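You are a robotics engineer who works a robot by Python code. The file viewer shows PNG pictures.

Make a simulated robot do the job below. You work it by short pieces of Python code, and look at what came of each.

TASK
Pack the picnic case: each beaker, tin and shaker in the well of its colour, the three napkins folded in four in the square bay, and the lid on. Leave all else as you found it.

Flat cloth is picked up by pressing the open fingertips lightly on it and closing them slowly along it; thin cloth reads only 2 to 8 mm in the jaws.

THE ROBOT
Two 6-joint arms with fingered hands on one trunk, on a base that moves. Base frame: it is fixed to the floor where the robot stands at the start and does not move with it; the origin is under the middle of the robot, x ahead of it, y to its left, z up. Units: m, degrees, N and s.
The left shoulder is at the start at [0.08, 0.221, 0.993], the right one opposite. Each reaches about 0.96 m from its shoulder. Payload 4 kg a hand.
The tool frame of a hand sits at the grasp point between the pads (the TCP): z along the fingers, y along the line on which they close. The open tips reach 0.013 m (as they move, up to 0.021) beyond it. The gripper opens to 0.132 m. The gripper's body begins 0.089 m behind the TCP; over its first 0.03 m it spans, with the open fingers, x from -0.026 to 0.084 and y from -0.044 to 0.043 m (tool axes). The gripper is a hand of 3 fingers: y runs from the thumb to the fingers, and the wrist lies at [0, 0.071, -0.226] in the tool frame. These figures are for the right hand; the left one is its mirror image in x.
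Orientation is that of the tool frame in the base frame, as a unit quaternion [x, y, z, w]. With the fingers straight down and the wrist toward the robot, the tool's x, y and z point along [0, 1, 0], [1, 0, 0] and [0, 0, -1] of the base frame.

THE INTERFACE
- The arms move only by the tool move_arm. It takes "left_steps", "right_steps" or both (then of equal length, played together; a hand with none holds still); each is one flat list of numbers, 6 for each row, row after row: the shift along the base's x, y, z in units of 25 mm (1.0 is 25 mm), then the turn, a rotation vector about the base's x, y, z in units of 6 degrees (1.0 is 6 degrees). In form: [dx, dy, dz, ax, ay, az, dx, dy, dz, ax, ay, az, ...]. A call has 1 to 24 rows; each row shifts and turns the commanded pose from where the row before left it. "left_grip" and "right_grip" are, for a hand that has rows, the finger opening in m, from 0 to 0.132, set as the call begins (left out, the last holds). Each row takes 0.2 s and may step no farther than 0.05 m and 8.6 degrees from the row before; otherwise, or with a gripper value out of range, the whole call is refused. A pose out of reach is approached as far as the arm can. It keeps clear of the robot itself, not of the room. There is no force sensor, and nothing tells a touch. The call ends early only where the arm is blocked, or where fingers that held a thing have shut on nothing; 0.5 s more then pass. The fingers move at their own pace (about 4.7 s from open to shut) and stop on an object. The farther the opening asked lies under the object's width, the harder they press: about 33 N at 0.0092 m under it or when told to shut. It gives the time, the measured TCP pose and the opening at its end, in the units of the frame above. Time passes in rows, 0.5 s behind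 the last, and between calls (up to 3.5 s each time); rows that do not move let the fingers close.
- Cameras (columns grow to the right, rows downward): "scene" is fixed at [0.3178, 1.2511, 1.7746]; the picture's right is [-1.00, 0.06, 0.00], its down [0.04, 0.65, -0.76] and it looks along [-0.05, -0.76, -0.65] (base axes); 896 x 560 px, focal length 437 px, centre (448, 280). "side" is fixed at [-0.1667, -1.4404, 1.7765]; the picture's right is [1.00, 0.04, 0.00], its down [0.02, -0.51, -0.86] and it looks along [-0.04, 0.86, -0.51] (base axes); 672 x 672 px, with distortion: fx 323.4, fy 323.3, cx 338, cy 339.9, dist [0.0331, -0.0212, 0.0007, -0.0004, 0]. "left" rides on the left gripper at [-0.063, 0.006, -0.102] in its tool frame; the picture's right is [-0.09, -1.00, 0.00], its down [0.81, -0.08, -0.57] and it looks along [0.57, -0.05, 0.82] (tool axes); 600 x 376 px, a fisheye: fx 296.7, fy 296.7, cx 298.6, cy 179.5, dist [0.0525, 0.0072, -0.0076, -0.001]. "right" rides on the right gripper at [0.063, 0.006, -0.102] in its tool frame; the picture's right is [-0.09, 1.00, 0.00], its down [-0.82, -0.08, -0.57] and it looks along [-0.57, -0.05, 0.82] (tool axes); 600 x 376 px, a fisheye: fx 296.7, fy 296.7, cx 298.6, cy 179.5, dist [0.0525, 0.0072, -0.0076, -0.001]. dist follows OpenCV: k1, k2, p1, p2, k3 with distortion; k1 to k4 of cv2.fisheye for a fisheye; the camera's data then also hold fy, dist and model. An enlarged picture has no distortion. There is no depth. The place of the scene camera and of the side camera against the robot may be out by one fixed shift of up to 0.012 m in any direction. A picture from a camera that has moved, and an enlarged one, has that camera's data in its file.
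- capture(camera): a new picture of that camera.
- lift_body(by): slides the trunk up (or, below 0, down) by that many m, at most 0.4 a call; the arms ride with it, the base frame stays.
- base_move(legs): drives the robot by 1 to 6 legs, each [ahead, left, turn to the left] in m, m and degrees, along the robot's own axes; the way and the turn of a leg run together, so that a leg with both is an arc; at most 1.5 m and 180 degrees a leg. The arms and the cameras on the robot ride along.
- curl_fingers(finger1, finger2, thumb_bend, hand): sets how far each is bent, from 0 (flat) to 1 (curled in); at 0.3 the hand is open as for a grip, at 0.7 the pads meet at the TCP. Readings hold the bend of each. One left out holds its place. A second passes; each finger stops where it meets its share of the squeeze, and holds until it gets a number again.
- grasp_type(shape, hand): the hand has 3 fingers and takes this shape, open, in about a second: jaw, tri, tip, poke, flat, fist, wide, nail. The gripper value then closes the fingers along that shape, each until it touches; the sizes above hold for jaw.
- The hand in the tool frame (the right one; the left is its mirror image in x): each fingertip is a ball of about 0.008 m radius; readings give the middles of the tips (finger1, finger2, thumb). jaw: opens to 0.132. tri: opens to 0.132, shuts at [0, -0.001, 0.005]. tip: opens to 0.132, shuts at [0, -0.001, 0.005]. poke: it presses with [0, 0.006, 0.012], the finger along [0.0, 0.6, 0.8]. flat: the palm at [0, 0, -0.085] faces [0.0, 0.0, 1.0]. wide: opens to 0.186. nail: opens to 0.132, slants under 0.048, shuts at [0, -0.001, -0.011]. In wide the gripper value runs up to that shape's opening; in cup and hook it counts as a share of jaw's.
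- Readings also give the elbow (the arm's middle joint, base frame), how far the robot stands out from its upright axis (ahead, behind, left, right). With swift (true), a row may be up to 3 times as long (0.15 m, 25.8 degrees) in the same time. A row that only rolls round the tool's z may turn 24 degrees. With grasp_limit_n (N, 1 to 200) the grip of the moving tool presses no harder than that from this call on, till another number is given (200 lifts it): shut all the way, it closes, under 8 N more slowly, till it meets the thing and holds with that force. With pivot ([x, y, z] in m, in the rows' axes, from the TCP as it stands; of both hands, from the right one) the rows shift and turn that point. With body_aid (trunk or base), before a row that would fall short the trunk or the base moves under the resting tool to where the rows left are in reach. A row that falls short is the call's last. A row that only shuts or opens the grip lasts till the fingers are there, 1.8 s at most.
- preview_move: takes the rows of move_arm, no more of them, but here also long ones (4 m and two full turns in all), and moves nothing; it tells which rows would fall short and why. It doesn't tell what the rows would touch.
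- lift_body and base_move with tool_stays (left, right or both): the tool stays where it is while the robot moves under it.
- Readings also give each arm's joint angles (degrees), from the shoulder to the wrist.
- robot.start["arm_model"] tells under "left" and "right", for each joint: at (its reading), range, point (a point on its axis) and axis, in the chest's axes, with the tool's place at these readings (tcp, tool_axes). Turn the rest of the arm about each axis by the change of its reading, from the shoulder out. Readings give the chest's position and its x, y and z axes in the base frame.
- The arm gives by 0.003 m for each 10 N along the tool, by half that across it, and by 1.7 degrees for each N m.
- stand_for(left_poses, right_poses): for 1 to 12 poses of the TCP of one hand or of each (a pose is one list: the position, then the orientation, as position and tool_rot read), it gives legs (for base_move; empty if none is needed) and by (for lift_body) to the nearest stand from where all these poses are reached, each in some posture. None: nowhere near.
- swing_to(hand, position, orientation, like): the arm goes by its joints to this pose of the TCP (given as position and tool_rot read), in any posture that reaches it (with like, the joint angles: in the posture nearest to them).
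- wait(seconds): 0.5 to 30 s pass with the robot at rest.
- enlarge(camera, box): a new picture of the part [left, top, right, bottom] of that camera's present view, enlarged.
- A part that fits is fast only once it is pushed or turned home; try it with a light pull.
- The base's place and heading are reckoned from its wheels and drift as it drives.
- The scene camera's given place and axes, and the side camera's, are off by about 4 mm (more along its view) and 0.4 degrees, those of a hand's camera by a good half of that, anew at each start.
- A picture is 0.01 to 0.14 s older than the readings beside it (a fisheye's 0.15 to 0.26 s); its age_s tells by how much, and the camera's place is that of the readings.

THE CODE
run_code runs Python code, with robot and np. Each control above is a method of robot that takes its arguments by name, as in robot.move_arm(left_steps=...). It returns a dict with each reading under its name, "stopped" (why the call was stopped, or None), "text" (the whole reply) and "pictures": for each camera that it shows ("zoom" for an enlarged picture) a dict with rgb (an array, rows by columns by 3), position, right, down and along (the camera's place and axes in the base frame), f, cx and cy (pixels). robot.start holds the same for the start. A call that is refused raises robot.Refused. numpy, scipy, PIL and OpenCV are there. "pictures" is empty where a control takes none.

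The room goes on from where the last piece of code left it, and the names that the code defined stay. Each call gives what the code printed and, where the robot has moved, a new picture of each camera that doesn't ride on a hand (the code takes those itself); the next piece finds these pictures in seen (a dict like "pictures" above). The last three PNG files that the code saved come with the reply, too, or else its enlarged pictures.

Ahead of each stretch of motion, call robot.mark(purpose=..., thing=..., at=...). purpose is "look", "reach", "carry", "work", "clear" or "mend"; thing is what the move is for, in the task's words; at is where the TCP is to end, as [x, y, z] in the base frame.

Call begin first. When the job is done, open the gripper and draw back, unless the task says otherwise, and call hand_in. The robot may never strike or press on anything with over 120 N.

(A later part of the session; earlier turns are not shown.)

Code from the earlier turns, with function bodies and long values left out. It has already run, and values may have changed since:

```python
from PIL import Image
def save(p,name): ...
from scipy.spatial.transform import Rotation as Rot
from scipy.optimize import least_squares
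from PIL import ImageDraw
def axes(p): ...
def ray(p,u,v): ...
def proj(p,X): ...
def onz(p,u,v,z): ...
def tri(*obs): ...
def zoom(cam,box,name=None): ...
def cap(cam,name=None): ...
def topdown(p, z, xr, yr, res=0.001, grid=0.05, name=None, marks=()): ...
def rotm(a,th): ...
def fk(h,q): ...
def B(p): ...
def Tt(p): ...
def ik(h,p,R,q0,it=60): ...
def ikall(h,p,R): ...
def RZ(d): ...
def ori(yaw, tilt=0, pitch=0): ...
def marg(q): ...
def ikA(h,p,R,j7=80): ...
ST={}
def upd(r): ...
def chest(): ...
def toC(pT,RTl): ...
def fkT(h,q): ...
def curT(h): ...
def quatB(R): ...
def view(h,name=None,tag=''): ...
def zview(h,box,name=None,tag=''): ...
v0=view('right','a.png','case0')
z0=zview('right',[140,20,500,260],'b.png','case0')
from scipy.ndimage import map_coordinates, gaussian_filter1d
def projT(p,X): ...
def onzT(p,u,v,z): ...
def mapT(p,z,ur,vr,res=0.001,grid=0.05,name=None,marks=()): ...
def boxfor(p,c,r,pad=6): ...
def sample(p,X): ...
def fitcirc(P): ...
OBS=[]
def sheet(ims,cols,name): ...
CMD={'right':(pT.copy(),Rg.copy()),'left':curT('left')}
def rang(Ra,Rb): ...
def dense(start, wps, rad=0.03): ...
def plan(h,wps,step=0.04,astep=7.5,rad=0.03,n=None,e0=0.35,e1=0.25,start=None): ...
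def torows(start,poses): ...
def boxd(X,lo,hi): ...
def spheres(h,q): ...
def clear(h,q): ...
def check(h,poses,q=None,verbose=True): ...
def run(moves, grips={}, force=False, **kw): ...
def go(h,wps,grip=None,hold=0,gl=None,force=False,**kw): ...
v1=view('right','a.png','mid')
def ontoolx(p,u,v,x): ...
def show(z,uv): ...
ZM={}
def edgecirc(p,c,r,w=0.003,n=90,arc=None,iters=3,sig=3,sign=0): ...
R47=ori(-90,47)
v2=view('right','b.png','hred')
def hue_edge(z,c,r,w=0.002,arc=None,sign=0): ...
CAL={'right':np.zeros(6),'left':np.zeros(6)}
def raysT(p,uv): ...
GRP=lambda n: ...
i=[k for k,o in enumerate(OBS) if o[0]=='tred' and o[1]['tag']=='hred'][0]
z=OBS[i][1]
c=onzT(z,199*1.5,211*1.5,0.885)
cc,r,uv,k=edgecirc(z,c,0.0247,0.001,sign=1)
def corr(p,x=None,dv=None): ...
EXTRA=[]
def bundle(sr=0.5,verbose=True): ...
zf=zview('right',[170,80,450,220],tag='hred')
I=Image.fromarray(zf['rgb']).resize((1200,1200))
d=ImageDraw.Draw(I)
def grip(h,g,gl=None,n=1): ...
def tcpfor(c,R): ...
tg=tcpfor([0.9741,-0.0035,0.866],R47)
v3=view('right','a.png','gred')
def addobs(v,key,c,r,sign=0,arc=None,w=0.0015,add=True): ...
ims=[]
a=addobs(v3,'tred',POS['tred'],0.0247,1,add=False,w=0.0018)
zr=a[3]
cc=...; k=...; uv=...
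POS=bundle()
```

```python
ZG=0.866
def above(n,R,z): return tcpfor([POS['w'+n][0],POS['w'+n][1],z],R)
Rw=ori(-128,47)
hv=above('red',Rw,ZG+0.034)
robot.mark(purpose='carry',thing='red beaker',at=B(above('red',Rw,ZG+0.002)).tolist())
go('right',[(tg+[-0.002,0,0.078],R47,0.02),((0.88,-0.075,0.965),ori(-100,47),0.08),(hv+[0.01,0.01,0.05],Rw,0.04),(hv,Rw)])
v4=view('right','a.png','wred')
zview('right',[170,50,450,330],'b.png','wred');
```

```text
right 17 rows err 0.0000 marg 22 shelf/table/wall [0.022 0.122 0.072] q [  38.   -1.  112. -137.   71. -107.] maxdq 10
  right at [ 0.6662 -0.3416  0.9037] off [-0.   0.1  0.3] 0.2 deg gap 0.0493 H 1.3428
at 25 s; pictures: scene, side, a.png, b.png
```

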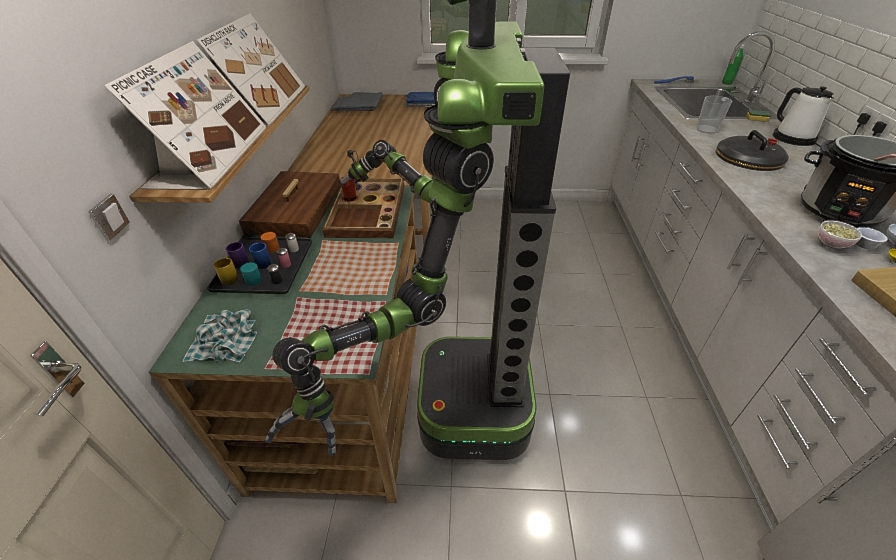

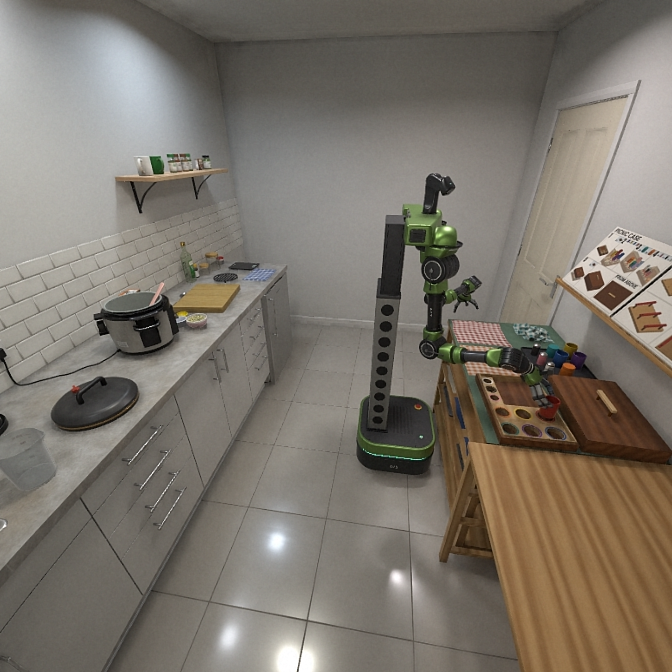

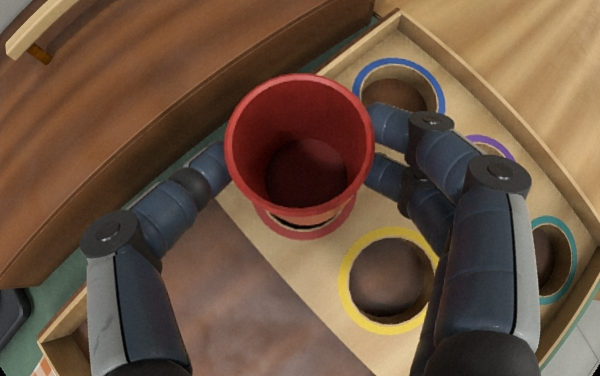

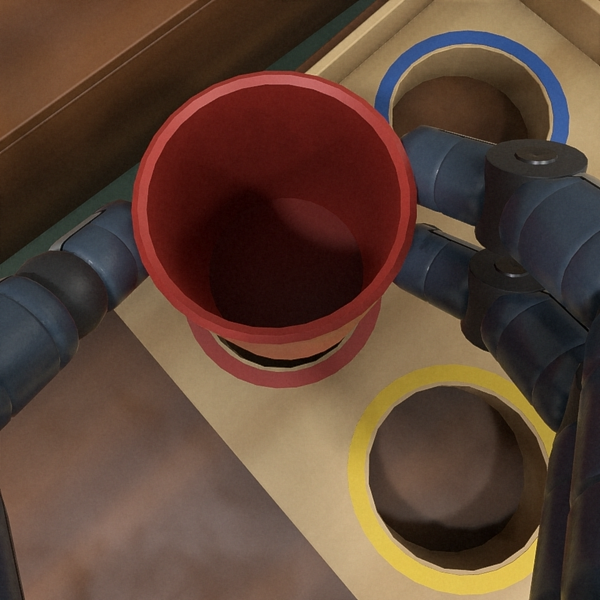

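```python
ims=[]
a=addobs(v4,'wred',POS['wred'],0.0357,0,arc=(95,195),add=False,w=0.003); ims.append(a[2]); zr=a[3]; save(zr,'b.png')
ims.append(addobs(v4,'wyellow',POS['wyellow'],0.0357,0,arc=(-60,180),w=0.003)[2])
ims.append(addobs(v4,'wblue',POS['wblue'],0.0357,0,arc=(-110,40),w=0.003)[2])
ims.append(addobs(v4,'wteal',[0.5026,-0.441,0.827],0.0338,0,arc=(-210,-60),w=0.003)[2])
def fixc(p,c,r,w=0.003,arc=(0,360),sign=0,n=80,log=False,sig=3):
    c=np.array(c,float)
    for it in range(3):
        a=np.radians(np.linspace(arc[0],arc[1],n)); rr=np.arange(r-w,r+w,0.0001); D=np.stack([np.cos(a),np.sin(a),0*a],1)
        X=c+D[:,None,:]*rr[None,:,None]; S=sample(p,X)
        if log: S=np.log(S+8)
        g=gaussian_filter1d(S,sig,axis=1,order=1); G=np.linalg.norm(g,axis=2) if sign==0 else sign*g.sum(2)
        ok=~np.isnan(G).any(1); G=np.nan_to_num(G); k=G.argmax(1); ok&=(k>1)&(k<len(rr)-2); P=X[np.arange(n),k][ok]
        s=least_squares(lambda x:np.linalg.norm(P[:,:2]-x,axis=1)-r,c[:2],loss='cauchy',f_scale=0.0002); c[:2]=s.x; w=min(w,0.001)
    good=np.abs(s.fun)<0.0004
    return c,projT(p,P[good]),good.sum()
zc_=corr(zr)
c1,uv1,k=fixc(zc_,POS['wred'],0.0357,0.003,(90,195)); print('ring',c1,k)
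top=addobs(v4,'tred',[0.669,-0.344,0.8824+0.034],0.0248,1,add=False,w=0.0018)
for zb_ in (0.835,0.838):
    c2,uv2,k=fixc(zc_,[0.669,-0.344,zb_],0.0276,0.0018,(112,172),sign=-1); print('bottom',c2,k)
c3,uv3,k=fixc(zc_,[0.669,-0.344,0.841],0.0248,0.003,(-130,-30),sign=1,log=True); print('floor',c3,k)
ims.append(show(zr,np.r_[uv1,uv2,uv3]))
sheet(ims,5,'a.png')
zoom('side',[515,385,575,445],'c.png')
POS=bundle()
```

```text
wred [ 0.6689 -0.3426  0.8269] 0.0354 90
wyellow [ 0.5836 -0.343   0.8269] 0.0356 89
wblue [ 0.6692 -0.4377  0.8269] 0.0355 90
wteal [ 0.5023 -0.4389  0.827 ] 0.0335 90
ring [ 0.6691 -0.3428  0.8269] 80
tred [ 0.6678 -0.3447  0.9164] 0.025 90
bottom [ 0.6685 -0.345   0.835 ] 80
bottom [ 0.6684 -0.345   0.838 ] 80
floor [ 0.6691 -0.3438  0.841 ] 39
cost 21.2 cal mm [-0.6537 -0.6576  1.5495] deg [-0.324  -0.1736  0.0369] sd [2.0212 1.8826 2.1131] [0.1462 0.1306 0.1521]
z [0.8258 0.882  0.8665 0.8686] sd [0.0027 0.0026 0.0026 0.004 ] r ['tb', 'ts', 'tt', 'wb', 'ws', 'wt'] [0.0248 0.0169 0.0256 0.0357 0.0247 0.0338]
case0 [-0.1 -0.4 -0. ] [ 0.17 -0.03  0.02]
gred [ 0.3 -0.2 -0. ] [0.07 0.04 0.01]
hred [ 0.2 -0.2  0.2] [0.06 0.06 0.02]
mid [-0.8  0.7 -0. ] [-0.35 -0.13  0.03]
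wred [ 0.3  0.1 -0. ] [ 0.04  0.05 -0.08]
[('wpurple', 'case0', 0.19), ('tteal', 'mid', 0.16), ('wblue', 'mid', 0.17), ('wyellow', 'mid', 0.18), ('torange', 'gred', 0.17)]
{'tblack': [0.8152, 0.1794], 'tblue': [0.8957, 0.0881], 'torange': [0.8943, -0.0016], 'tpurple': [0.9773, 0.087], 'tred': [0.9762, -0.0026], 'tteal': [0.8964, 0.1773], 'twhite': [0.813, -0.0004], 'tyellow': [0.9784, 0.1766], 'wblack': [0.4955, -0.1933], 'wblue': [0.672, -0.4387], 'worange': [0.5038, -0.3446], 'wpink': [0.496, -0.2538], 'wpurple': [0.5864, -0.4397], 'wred': [0.6712, -0.3431], 'wteal': [0.5044, -0.4404], 'wwhite': [0.495, -0.1327], 'wyellow': [0.5856, -0.3439]}
at 25 s; pictures: b.png, a.png, c.png
```

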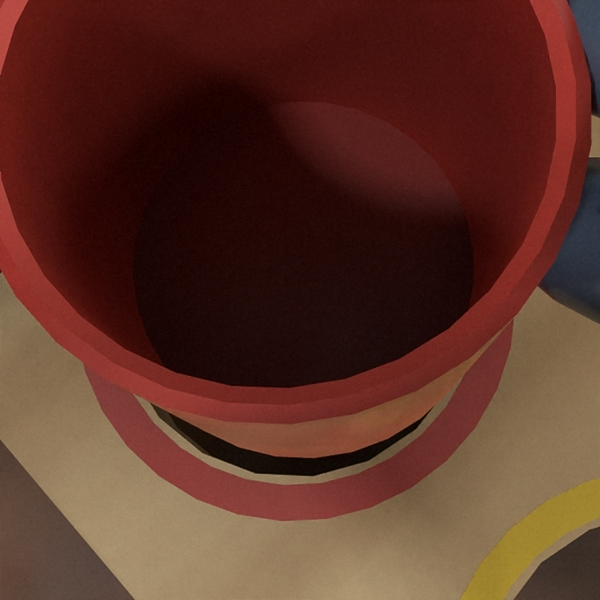

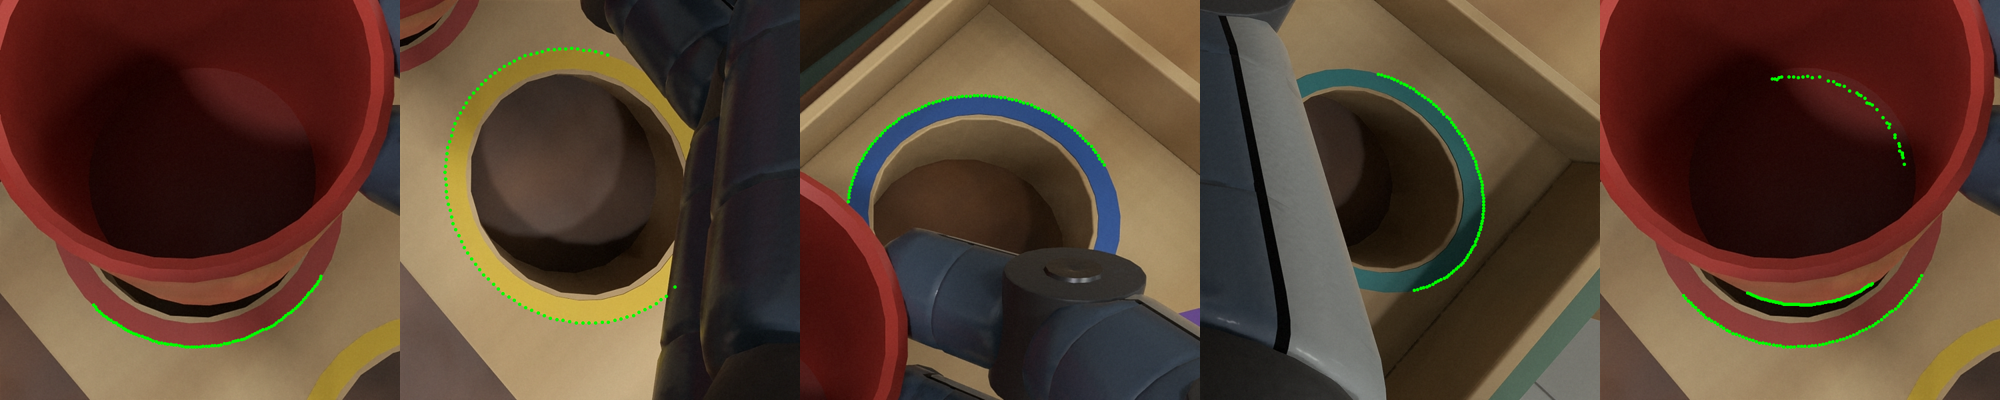

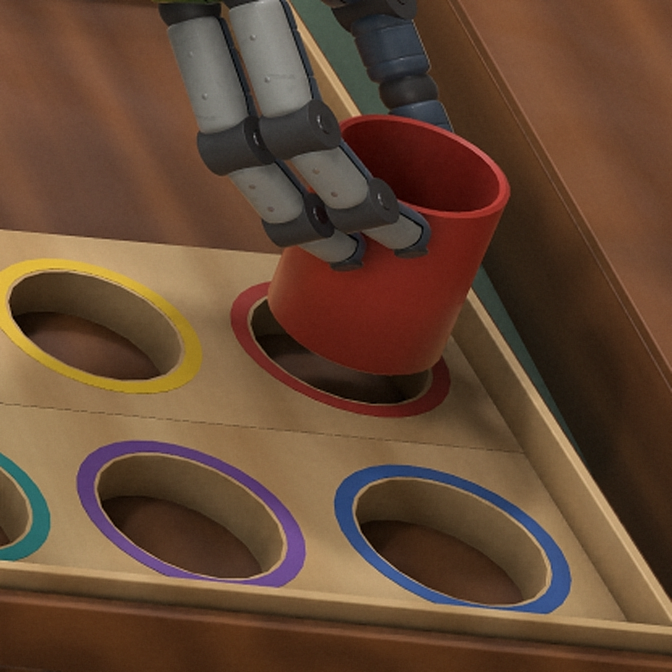

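```python
zb_=[o[1] for o in OBS if o[0]=='wblue' and o[1]['tag']=='wred'][0]
for zz in (0.80,0.805):
    cc,rr,uv,k=edgecirc(corr(zb_),[POS['wblue'][0],POS['wblue'][1]+0.001,zz],0.0288,0.003,arc=(-100,-10),sign=0); print(zz,cc,rr,k)
p0=CMD['right'][0]+[0.0008,0.002,0]
pd=p0+[0,0,-0.0325]
go('right',[(p0+[0,0,-0.003],Rw,0.001),(pd,Rw)],step=0.008,e0=0.4,e1=0.4)
v5=view('right','a.png','inred')
a=addobs(v5,'tred',[0.671,-0.343,0.8835],0.0248,1,add=False,w=0.0018); a[2].save('b.png')
```

```text
0.8 [ 0.6833 -0.4461  0.8   ] 0.017868356883793714 58
0.805 [ 0.6717 -0.4388  0.805 ] 0.028730316202475938 89
right 6 rows err 0.0001 marg 27 shelf/table/wall [0.232 0.106 0.372] q [  38.   -2.  108. -136.   66. -111.] maxdq 1
  right at [ 0.6673 -0.3394  0.8718] off [0.4 0.3 0.9] 0.2 deg gap 0.0493 H 1.3428
tred [ 0.6712 -0.3428  0.8835] 0.0251 90
at 27 s; pictures: scene, side, a.png, b.png
```

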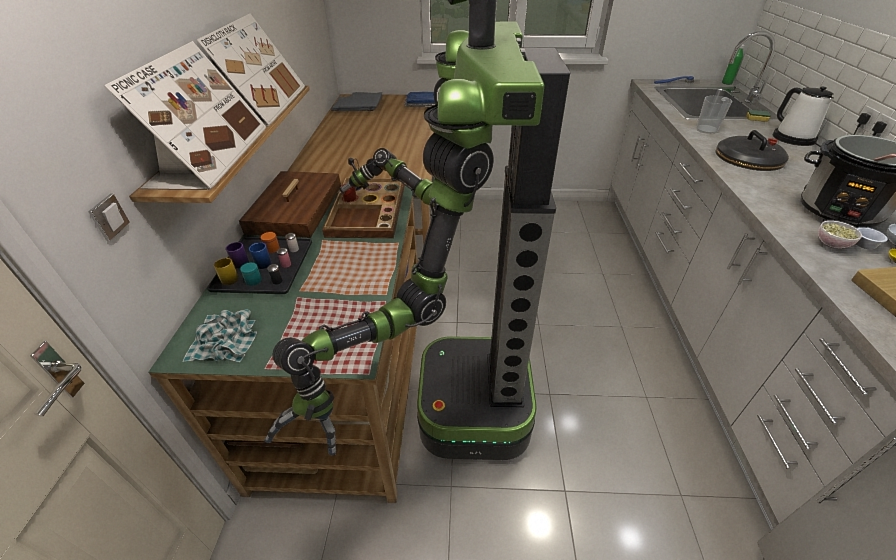

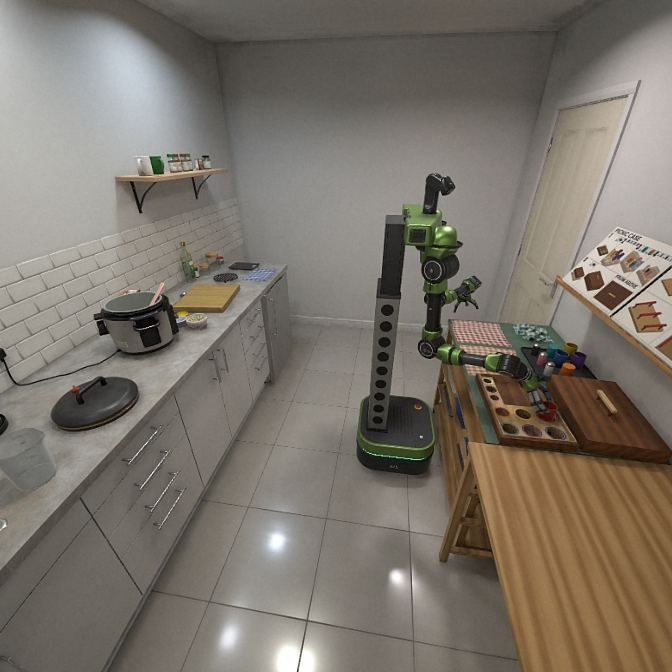

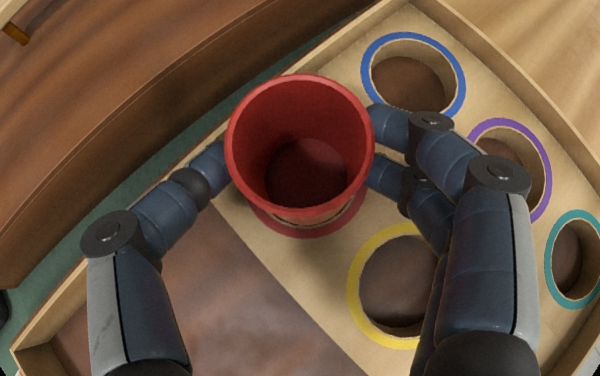

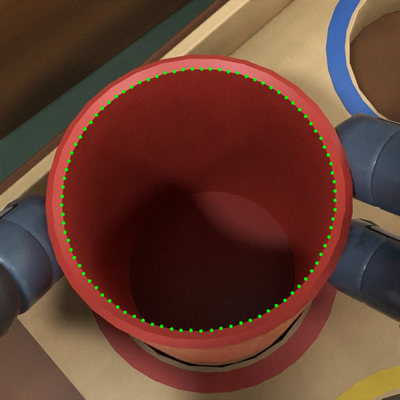

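```python
ims=[addobs(v5,'wblue',POS['wblue'],0.0357,0,arc=(-140,80),w=0.002)[2],addobs(v5,'wteal',POS['wteal'],0.0338,0,w=0.002)[2],addobs(v5,'wpurple',POS['wpurple'],0.0357,0,arc=(-130,-10),w=0.002)[2],addobs(v5,'wyellow',POS['wyellow'],0.0357,0,arc=(-20,180),w=0.002)[2]]
sheet(ims,4,'a.png'); POS=bundle()
print([ontoolx(corr(v3),*uv,x).round(4).tolist() for uv,x in [((108,235),0.012),((499,172),0.024),((431,119),0.022)]])
print([ontoolx(corr(v2),*uv,x).round(4).tolist() for uv,x in [((96,237),0.012),((516,177),0.024),((451,121),0.022)]])
def fingerpts(g,h='right'):
    yt=g/2+0.008; yd=np.interp(g,[0,0.05,0.068,0.079,0.132],[0.026,0.047,0.052,0.055,0.069]); ym=np.interp(g,[0,0.05,0.068,0.132],[0.04,0.054,0.057,0.058])
    S=[]
    for x,s in ((0.012,1),(-0.012,1),(0,-1)):
        ch=[(yt,0.005,0.0085),(yd,-0.017,0.0095),(ym,-0.05,0.0115),(0.032,-0.09,0.012)]
        for a,b in zip(ch[:-1],ch[1:]):
            for t in np.linspace(0,1,5):
                y,z,r=np.array(a)*(1-t)+np.array(b)*t
                for dx in (-0.003,0.003): S.append((x+dx,s*y,z,r))
    S+=[(0,0.015,-0.11,0.03),(0,-0.015,-0.11,0.03),(-0.042 if h=='right' else 0.042,0,-0.125,0.02)]
    return np.array(S)
def cyl_d(X,c,r,zt):
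    dr=np.linalg.norm(X[:,:2]-np.array(c)[:2],axis=1)-r; dz=X[:,2]-zt
    return np.where((dr>0)&(dz>0),np.hypot(dr,dz),np.maximum(dr,dz))
SZ=dict(red=(0.0276,0.883),blue=(0.0276,0.883),yellow=(0.0276,0.883),purple=(0.0276,0.883),orange=(0.026,0.8675),teal=(0.026,0.8675),pink=(0.017,0.873),black=(0.017,0.873),white=(0.017,0.873))
for n,uv in [('in far right',(399,12)),('in far left',(42,343))]:
    print(n,onzT(corr(v4),*uv,0.843))
print(onzT(corr(z0),443,112,0.843),onzT(corr(z0),447,106,0.835))
mapT(corr(v0),0.843,(0.42,0.78),(-0.55,-0.05),res=0.0005,grid=0.05,name='b.png');
```

```text
wblue [ 0.6715 -0.4377  0.8258] 0.0355 90
wteal [ 0.5053 -0.4391  0.8258] 0.0337 90
wpurple [ 0.5865 -0.4384  0.8258] 0.0356 90
wyellow [ 0.5861 -0.3433  0.8258] 0.0354 81
cost 24.0 cal mm [-0.1798 -0.4862  2.278 ] deg [-0.2867 -0.1484  0.0594] sd [1.9493 1.7885 2.0302] [0.1369 0.12   0.1429]
z [0.8248 0.8819 0.8663 0.8684] sd [0.0026 0.0026 0.0026 0.004 ] r ['tb', 'ts', 'tt', 'wb', 'ws', 'wt'] [0.0248 0.0169 0.0256 0.0358 0.0248 0.0339]
case0 [-0.2 -0.4 -0. ] [ 0.15 -0.05  0.04]
gred [ 0.3 -0.2  0. ] [0.06 0.04 0.01]
hred [ 0.2 -0.2  0.2] [0.05 0.06 0.02]
inred [ 0.4  0.  -0.3] [ 0.03  0.04 -0.05]
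mid [-0.8  0.7  0. ] [-0.36 -0.13  0.02]
wred [0.  0.1 0.2] [ 0.06  0.03 -0.05]
[('wpurple', 'case0', 0.19), ('wblue', 'mid', 0.18), ('wyellow', 'mid', 0.17), ('torange', 'gred', 0.17)]
{'tblack': [0.8161, 0.1794], 'tblue': [0.8966, 0.0881], 'torange': [0.8952, -0.0017], 'tpurple': [0.9783, 0.087], 'tred': [0.9771, -0.0027], 'tteal': [0.8974, 0.1773], 'twhite': [0.8139, -0.0004], 'tyellow': [0.9794, 0.1767], 'wblack': [0.496, -0.1934], 'wblue': [0.6728, -0.4394], 'worange': [0.5043, -0.345], 'wpink': [0.4965, -0.2541], 'wpurple': [0.587, -0.4403], 'wred': [0.672, -0.3437], 'wteal': [0.5051, -0.4409], 'wwhite': [0.4955, -0.1326], 'wyellow': [0.5863, -0.3444]}
[[0.012, -0.0558, -0.0472], [0.024, 0.05, -0.0477], [0.022, 0.046, -0.0121]]
[[0.012, -0.0602, -0.0479], [0.024, 0.0538, -0.0499], [0.022, 0.0527, -0.0137]]
in far right [ 0.7197 -0.4877  0.843 ]
in far left [ 0.7138 -0.1009  0.843 ]
[ 0.7195 -0.49    0.843 ] [ 0.7256 -0.501   0.835 ]
at 27 s; pictures: a.png, b.png
```

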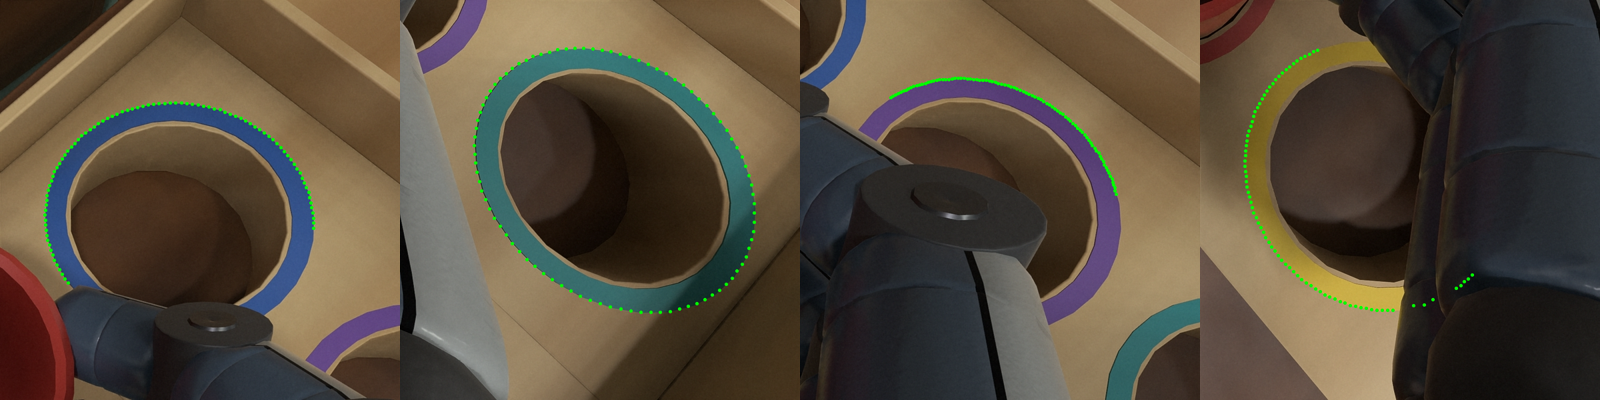

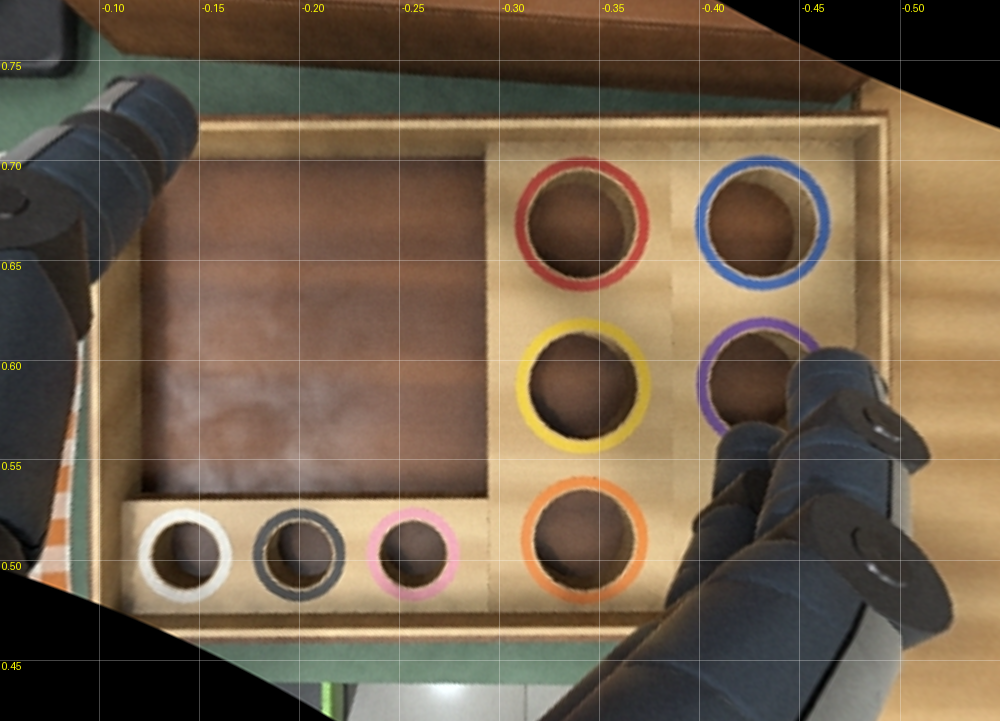

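```python
POS['tpink']=(POS['twhite']+POS['tblack'])/2
RIM=[([0.460,-0.495,0],[0.467,-0.094,0.843]),([0.714,-0.495,0],[0.722,-0.094,0.843]),([0.46,-0.495,0],[0.722,-0.487,0.843]),([0.46,-0.101,0],[0.722,-0.094,0.843]),([0.46,-0.495,0],[0.722,-0.094,0.826])]
def fclear(tcp,R,g,others,case=True):
    S=fingerpts(g); X=tcp+S[:,:3]@R.T; r=S[:,3]; out={}
    for n,c in others.items(): out[n]=(cyl_d(X,c,*SZ[n])-r).min()
    if case: out['rim']=min((boxd(X,lo,hi)-r).min() for lo,hi in RIM)
    k=min(out,key=out.get); return k,round(out[k]*1000,1)
def survey(n,placed,tilt,zg,g,yaws):
    o=[]
    for yw in yaws:
        R=ori(yw,tilt); t=above(n,R,zg); ok=[]
        for dz in (0,0.07):
            q,e=ik('right',*toC(t+[0,0,dz],R),ST['right_joint angles']); ok.append(int(marg(q)) if e<1e-3 else -1)
        o.append((yw,*fclear(t,R,g,{k:POS['w'+k] for k in placed}),min(ok)))
    print(n,placed,tilt,[(a,b,float(c),d) for a,b,c,d in o])
Y=[-110,-120,-130,-140,-150,-160]
survey('blue',['red'],47,0.867,0.064,Y); survey('blue',['red','purple'],47,0.867,0.064,Y)
survey('purple',['red'],47,0.867,0.064,Y); survey('purple',['red','blue'],47,0.867,0.064,Y)
survey('yellow',['red','blue','purple'],47,0.867,0.064,Y)
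bk=['red','blue','purple','yellow']
for tl in (25,35):
    survey('teal',bk,tl,0.858,0.061,Y); survey('orange',bk+['teal'],tl,0.858,0.061,Y); survey('teal',bk+['orange'],tl,0.858,0.061,Y); survey('orange',bk,tl,0.858,0.061,Y)
for n,rest in [('blue',['purple','yellow','teal','orange','pink']),('purple',['yellow','blue','teal','orange']),('purple',['yellow','teal','orange']),('yellow',['blue','teal'])]:
    print(n,[(yw,fclear(tcpfor(np.r_[POS['t'+n][:2],0.866],ori(yw,47)),ori(yw,47),0.066,{k:POS['t'+k] for k in rest},False)) for yw in (-70,-80,-90,-100,-110)])
```

```text
blue ['red'] 47 [(-110, 'red', 1.3, 19), (-120, 'red', -0.0, 28), (-130, 'red', 2.1, 30), (-140, 'red', 6.3, 21), (-150, 'red', 12.6, 10), (-160, 'rim', 13.7, -1)]
blue ['red', 'purple'] 47 [(-110, 'red', 1.3, 19), (-120, 'purple', -4.7, 28), (-130, 'purple', -11.2, 30), (-140, 'purple', -11.4, 21), (-150, 'purple', -13.0, 10), (-160, 'purple', -9.0, -1)]
purple ['red'] 47 [(-110, 'rim', 9.6, 11), (-120, 'rim', 13.1, 20), (-130, 'rim', 17.6, 29), (-140, 'rim', 21.5, 26), (-150, 'rim', 21.5, 16), (-160, 'rim', 21.5, 4)]
purple ['red', 'blue'] 47 [(-110, 'rim', 9.6, 11), (-120, 'rim', 13.1, 20), (-130, 'rim', 17.6, 29), (-140, 'rim', 21.5, 26), (-150, 'blue', 17.0, 16), (-160, 'blue', 12.6, 4)]
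yellow ['red', 'blue', 'purple'] 47 [(-110, 'purple', 17.8, 15), (-120, 'purple', 21.3, 23), (-130, 'rim', 21.5, 20), (-140, 'rim', 21.5, 18), (-150, 'red', 16.9, 6), (-160, 'red', 12.5, -1)]
teal ['red', 'blue', 'purple', 'yellow'] 25 [(-110, 'rim', 6.4, -1), (-120, 'rim', 2.7, -1), (-130, 'rim', 0.7, 4), (-140, 'rim', 0.2, 11), (-150, 'rim', 0.2, 17), (-160, 'rim', 0.2, 17)]
orange ['red', 'blue', 'purple', 'yellow', 'teal'] 25 [(-110, 'rim', 5.8, -1), (-120, 'rim', 2.2, 0), (-130, 'rim', 0.4, 7), (-140, 'rim', 0.2, 14), (-150, 'rim', 0.2, 14), (-160, 'rim', 0.2, 10)]
teal ['red', 'blue', 'purple', 'yellow', 'orange'] 25 [(-110, 'rim', 6.4, -1), (-120, 'rim', 2.7, -1), (-130, 'rim', 0.7, 4), (-140, 'rim', 0.2, 11), (-150, 'rim', 0.2, 17), (-160, 'rim', 0.2, 17)]
orange ['red', 'blue', 'purple', 'yellow'] 25 [(-110, 'rim', 5.8, -1), (-120, 'rim', 2.2, 0), (-130, 'rim', 0.4, 7), (-140, 'rim', 0.2, 14), (-150, 'rim', 0.2, 14), (-160, 'rim', 0.2, 10)]
teal ['red', 'blue', 'purple', 'yellow'] 35 [(-110, 'rim', 5.7, -1), (-120, 'rim', 1.9, 4), (-130, 'rim', -1.0, 12), (-140, 'rim', -2.1, 20), (-150, 'rim', -2.1, 23), (-160, 'rim', -2.1, 14)]
orange ['red', 'blue', 'purple', 'yellow', 'teal'] 35 [(-110, 'rim', 5.1, -1), (-120, 'rim', 1.3, 7), (-130, 'rim', -1.4, 15), (-140, 'rim', -2.1, 13), (-150, 'rim', -2.1, 11), (-160, 'rim', -2.1, 6)]
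teal ['red', 'blue', 'purple', 'yellow', 'orange'] 35 [(-110, 'rim', 5.7, -1), (-120, 'rim', 1.9, 4), (-130, 'rim', -1.0, 12), (-140, 'rim', -2.1, 20), (-150, 'rim', -2.1, 23), (-160, 'rim', -2.1, 14)]
orange ['red', 'blue', 'purple', 'yellow'] 35 [(-110, 'rim', 5.1, -1), (-120, 'rim', 1.3, 7), (-130, 'rim', -1.4, 15), (-140, 'rim', -2.1, 13), (-150, 'rim', -2.1, 11), (-160, 'rim', -2.1, 6)]
blue [(-70, ('orange', np.float64(-2.1))), (-80, ('orange', np.float64(2.7))), (-90, ('orange', np.float64(9.3))), (-100, ('teal', np.float64(5.9))), (-110, ('teal', np.float64(4.8)))]
purple [(-70, ('blue', np.float64(13.0))), (-80, ('yellow', np.float64(10.7))), (-90, ('yellow', np.float64(4.0))), (-100, ('yellow', np.float64(-0.4))), (-110, ('yellow', np.float64(-5.0)))]
purple [(-70, ('yellow', np.float64(16.1))), (-80, ('yellow', np.float64(10.7))), (-90, ('yellow', np.float64(4.0))), (-100, ('yellow', np.float64(-0.4))), (-110, ('yellow', np.float64(-5.0)))]
yellow [(-70, ('blue', np.float64(16.5))), (-80, ('blue', np.float64(12.1))), (-90, ('blue', np.float64(8.7))), (-100, ('blue', np.float64(10.7))), (-110, ('teal', np.float64(14.7)))]
at 27 s; pictures: none, as the robot has not moved
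```

```python
PO=np.array([-0.0015,-0.0004])
def release_and_reach(prev,n,kind,R,zg,gopen,gnext,via=None,up=0.05):
    p,Rp=CMD['right']
    robot.mark(purpose='clear',thing=prev,at=B(p+[0,0,up]).tolist())
    grip('right',gopen)
    t=tcpfor(np.r_[POS['t'+n][:2]+PO,zg],R)
    robot.mark(purpose='reach',thing=n+' '+kind,at=B(t).tolist())
    wps=[(p+[0,0,up+0.02],Rp,0.03)]+(via or [])+[(t+[-0.006,0,0.062],R,0.035),(t,R)]
    go('right',wps,grip=gnext,e1=0.2)
    return t
tg=release_and_reach('red beaker','blue','beaker',ori(-92,47),0.866,0.065,0.068)
grip('right',0.0,12)
v=view('right','a.png','gblue')
def inhand(v,n,ztop,r,sign):
    p,R=CMD['right']; c0=p+R@np.array([0,0,0.005]); c0[2]=ztop
    a=addobs(v,'t'+n,c0,r,sign,add=False,w=0.0022)
    pm,Rm=v['tool']; loc=Rm.T@(a[0]-pm); print('in hand',loc,'offset',((a[0]-(pm+Rm@np.array([0,0,0.005])))[:2]*1000).round(1))
    return loc,a
loc,a=inhand(v,'blue',0.882,0.0248,1); a[2].save('b.png')
pm,Rm=v4['tool']; z_=top[3]; cc,rr,_,_=edgecirc(corr(z_),[0.67,-0.344,0.916],0.0248,0.002,sign=1); print('red in hand',Rm.T@(cc-pm))
```

```text
right gap 0.0642 [[0.0113, 0.0396, 0.0045], [-0.0121, 0.0401, 0.0057], [-0.0002, -0.0415, 0.0038]] off [0.2 0.6 0.5]
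right 18 rows err 0.0000 marg 18 shelf/table/wall [0.093 0.105 0.151] q [ -10.   24.   74. -140.   53. -107.] maxdq 6
  right at [0.8919 0.0885 0.8687] off [ 0.4  0.7 -0.7] 0.3 deg gap 0.0678 H 1.3428
  right gap 0.0497 [[0.0112, 0.0315, 0.0051], [-0.0126, 0.0329, 0.005], [-0.0004, -0.033, 0.0043]] off [ 0.5  0.6 -0.7]
tblue [0.8949 0.0881 0.882 ] 0.0249 90
in hand [ 0.0118  0.0002 -0.0069] offset [-0.6 -0.1]
red in hand [ 0.0129  0.0004 -0.0041]
at 34 s; pictures: scene, side, a.png, b.png
```

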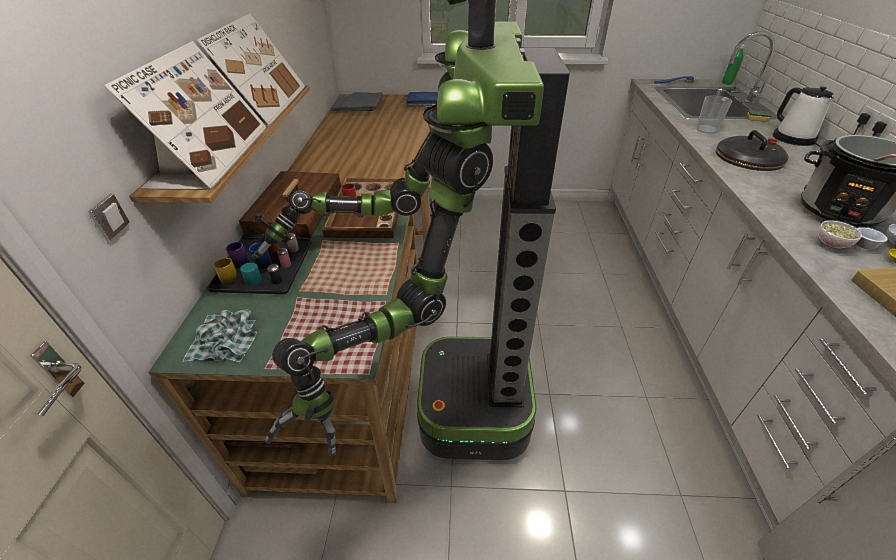

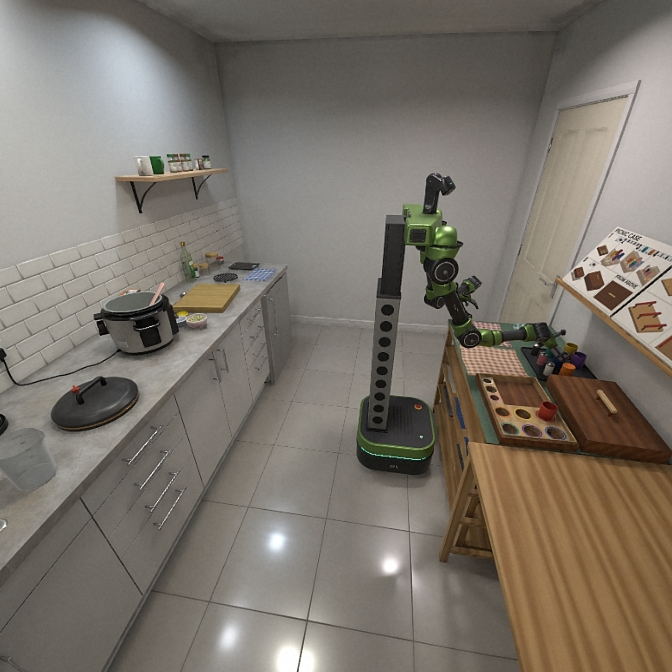

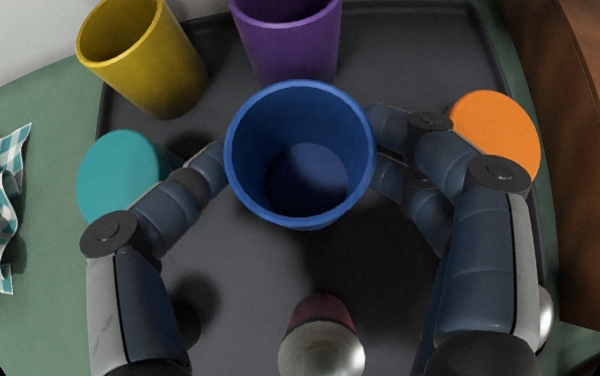

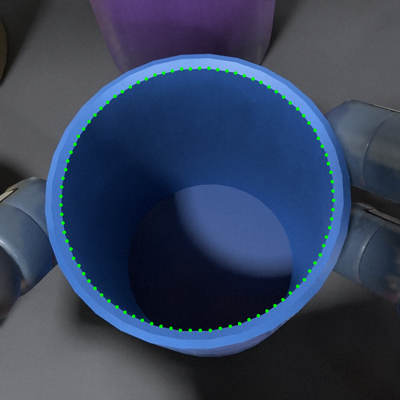

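```python
def carry(n,kind,loc,Rw,zpick,ztr,via,hov=0.034,lift=None):
    p,R=CMD['right']; t=np.r_[POS['w'+n][:2]-(Rw@loc)[:2],zpick]
    robot.mark(purpose='carry',thing=n+' '+kind,at=B(t).tolist())
    go('right',[(np.r_[p[:2]+[-0.002,0],lift or ztr-0.012],R,0.02)]+via+[(np.r_[t[:2],ztr],Rw,0.022),(t+[0,0,hov],Rw)])
    return t
def align(v,n,rb,zb,ztop,rtop,sg,yaw,rw):
    c=POS['w'+n]; vc=corr(v); z=zview('right',boxfor(vc,c,rw+0.012),tag=v['tag']); zc_=corr(z); a0=yaw-90
    c1,uv1,k1=fixc(zc_,c,rw,0.003,(a0-50,a0+50))
    c2,uv2,k2=fixc(zc_,np.r_[c[:2],zb],rb,0.002,(a0-28,a0+28),sign=-1)
    c3,r3,uv3,k3=edgecirc(zc_,np.r_[c[:2],ztop],rtop,0.0022,sign=sg)
    print('ring',c1,k1,'bottom',c2,k2,'top',c3,round(r3,4),k3)
    print('ring-bottom',((c1-c2)[:2]*1000).round(1),'ring-top',((c1-c3)[:2]*1000).round(1))
    I=Image.fromarray(z['rgb']); d=ImageDraw.Draw(I)
    for a in np.r_[uv1,uv2,uv3][::3]: d.ellipse([a[0]-1,a[1]-1,a[0]+1,a[1]+1],fill=(0,255,0))
    I.save('b.png'); return c1,c2,c3
Rw=ori(-142,47)
tw=carry('blue','beaker',loc,Rw,0.8712,0.968,[((0.77,-0.10,0.972),ori(-112,47),0.1)],hov=0.032)
v=view('right','a.png','wblue')
c1,c2,c3=align(v,'blue',0.0276,0.837,0.916,0.0248,1,-142,0.0357)
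```

```text
right 20 rows err 0.0000 marg 13 shelf/table/wall [0.067 0.123 0.152] q [  43.    7.  103. -143.   64. -100.] maxdq 7
  right at [ 0.6718 -0.4376  0.9029] off [ 0.7 -0.6 -0.3] 0.2 deg gap 0.0497 H 1.3428
ring [ 0.6726 -0.439   0.8248] 80 bottom [ 0.6735 -0.4401  0.837 ] 76 top [ 0.6726 -0.4397  0.916 ] 0.0249 56
ring-bottom [-0.9  1.1] ring-top [-0.   0.7]
at 38 s; pictures: scene, side, a.png, b.png
```

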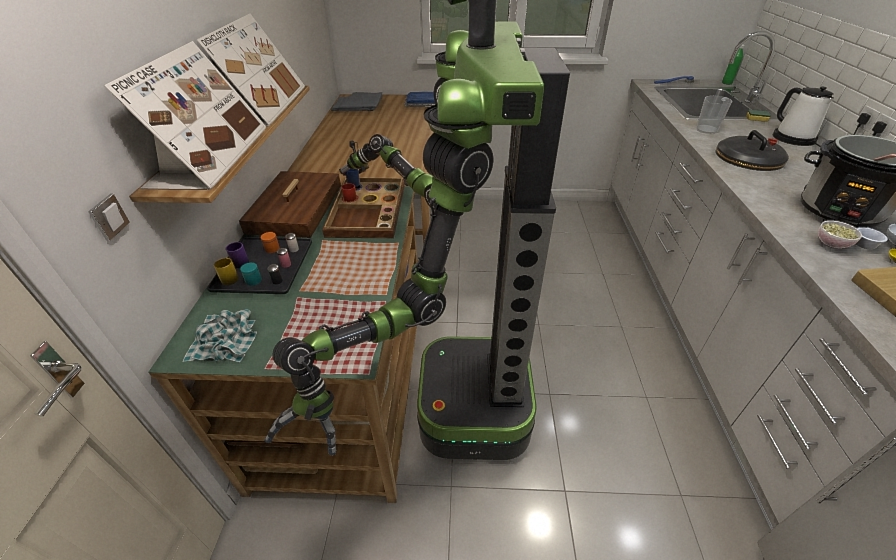

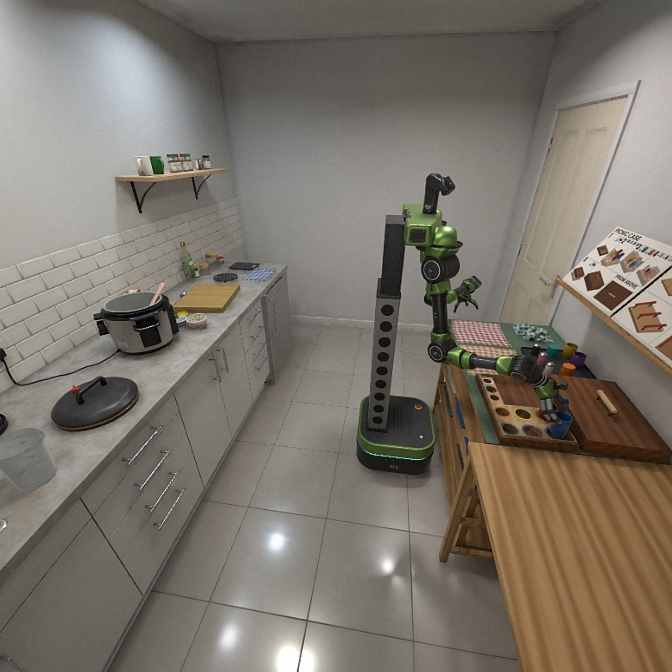

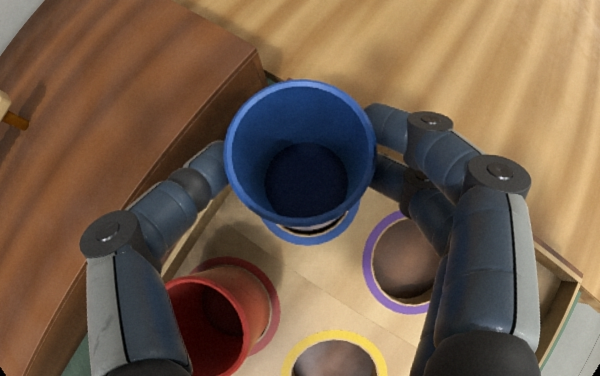

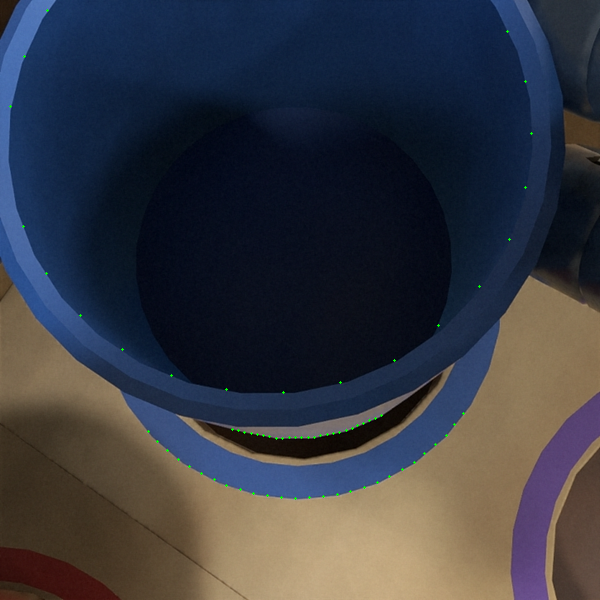

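```python
def insert(n,d,zend,loc,rtop,sg):
    p,R=CMD['right']; p0=p+[d[0],d[1],0]
    go('right',[(p0+[0,0,-0.003],R,0.001),(np.r_[p0[:2],zend],R)],step=0.009,e0=0.4,e1=0.4)
    v=view('right',None,'in'+n); pm,Rm=v['tool']
    a=addobs(v,'t'+n,pm+Rm@loc,rtop,sg,add=False,w=0.0022)
    dz=pm[2]-zend; print('dz %.4f'%dz,'r %.4f'%a[1],'shift',((a[0]-(pm+Rm@loc))*1000).round(1))
    ok=dz<0.0022 and abs(a[1]-rtop)<0.0007 and np.linalg.norm(a[0]-(pm+Rm@loc))<0.002
    if not ok: save(v,'a.png'); a[2].save('b.png'); raise RuntimeError('not seated?')
    return v
insert('blue',(-0.0005,0.0009),0.8712,loc,0.0248,1)
tg=release_and_reach('blue beaker','purple','beaker',ori(-80,47),0.866,0.064,0.067)
grip('right',0.0,12)
v=view('right','a.png','gpurple')
loc,a=inhand(v,'purple',0.882,0.0248,1); a[2].save('b.png')
```

```text
right 5 rows err 0.0001 marg 21 shelf/table/wall [0.225 0.107 0.363] q [  42.    6.   99. -142.   59. -104.] maxdq 1
  right at [ 0.6715 -0.4364  0.8706] off [ 0.8 -0.3 -0.6] 0.2 deg gap 0.0497 H 1.3428
tblue [ 0.6724 -0.4385  0.8839] 0.0249 90
dz -0.0006 r 0.0249 shift [-0.8  0.4  0. ]
  right gap 0.0634 [[0.0117, 0.0404, 0.0054], [-0.0118, 0.0401, 0.0051], [-0.0006, -0.0406, 0.0039]] off [ 0.8 -0.2 -0.4]
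right 21 rows err 0.0000 marg 19 shelf/table/wall [0.03  0.105 0.068] q [  -5.   44.   40. -124.   56. -134.] maxdq 10
  right at [0.9748 0.0864 0.8689] off [ 1.6  0.4 -0.5] 0.3 deg gap 0.0667 H 1.3428
  right gap 0.0502 [[0.0122, 0.0323, 0.0044], [-0.0127, 0.0341, 0.0052], [0.0003, -0.0334, 0.0032]] off [ 1.5  0.5 -0.7]
tpurple [0.9771 0.0871 0.882 ] 0.0248 90
in hand [ 0.0114 -0.0002 -0.0072] offset [-1.2  0.1]
at 47 s; pictures: scene, side, a.png, b.png
```

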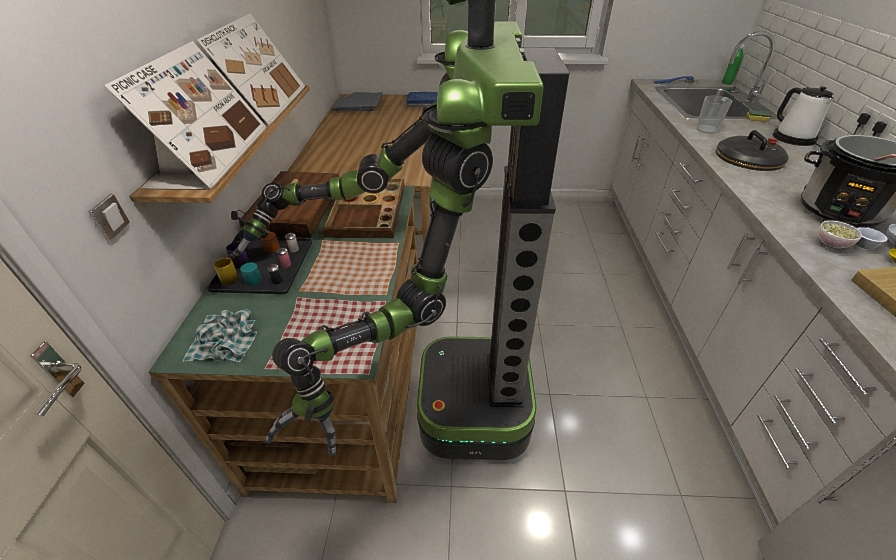

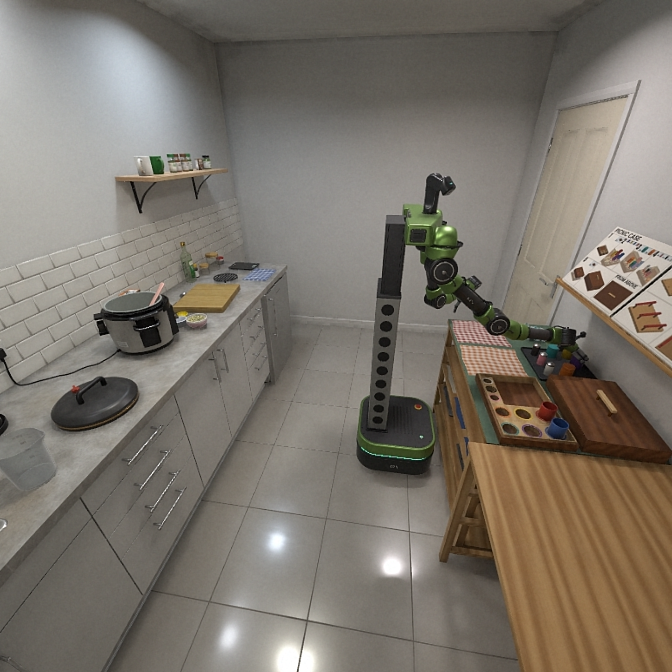

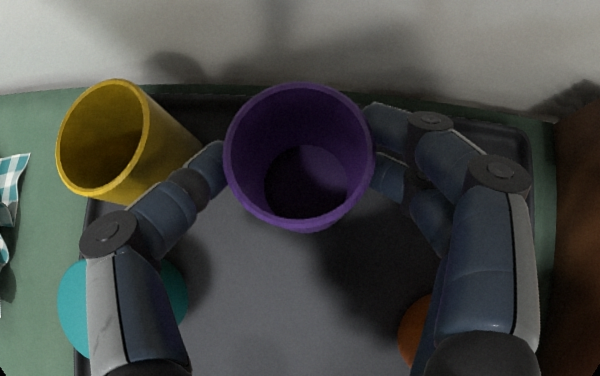

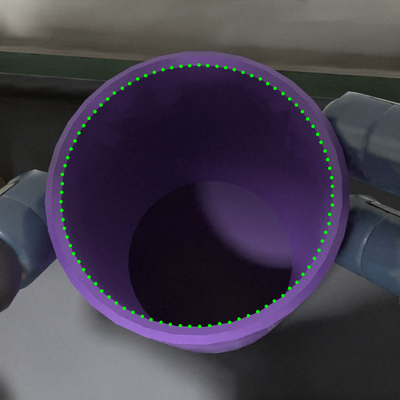

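```python
def sync(h,k=0.7):
    p,R=curT(h); pc,Rc=CMD[h]
    CMD[h]=(pc+k*(p-pc),Rot.from_rotvec(0.4*Rot.from_matrix(R@Rc.T).as_rotvec()).as_matrix()@Rc)
sync('right')
Rw=ori(-132,47)
tw=carry('purple','beaker',loc,Rw,0.8712,0.955,[((0.90,0.075,0.962),ori(-88,47),0.04),((0.66,-0.17,0.968),ori(-116,47),0.12)],hov=0.032,lift=0.93)
v=view('right','a.png','wpurple')
c1,c2,c3=align(v,'purple',0.0276,0.837,0.916,0.0248,1,-132,0.0357)
```

```text
right 23 rows err 0.0001 marg 17 shelf/table/wall [0.029 0.122 0.067] q [  56.    1.  111. -130.   80. -116.] maxdq 15
  right at [ 0.5848 -0.4389  0.9038] off [-0.2 -0.1  0.6] 0.5 deg gap 0.0502 H 1.3428
ring [ 0.5882 -0.4399  0.8248] 80 bottom [ 0.5869 -0.4398  0.837 ] 75 top [ 0.5862 -0.4403  0.916 ] 0.0251 57
ring-bottom [ 1.3 -0.2] ring-top [2.  0.3]
at 52 s; pictures: scene, side, a.png, b.png
```

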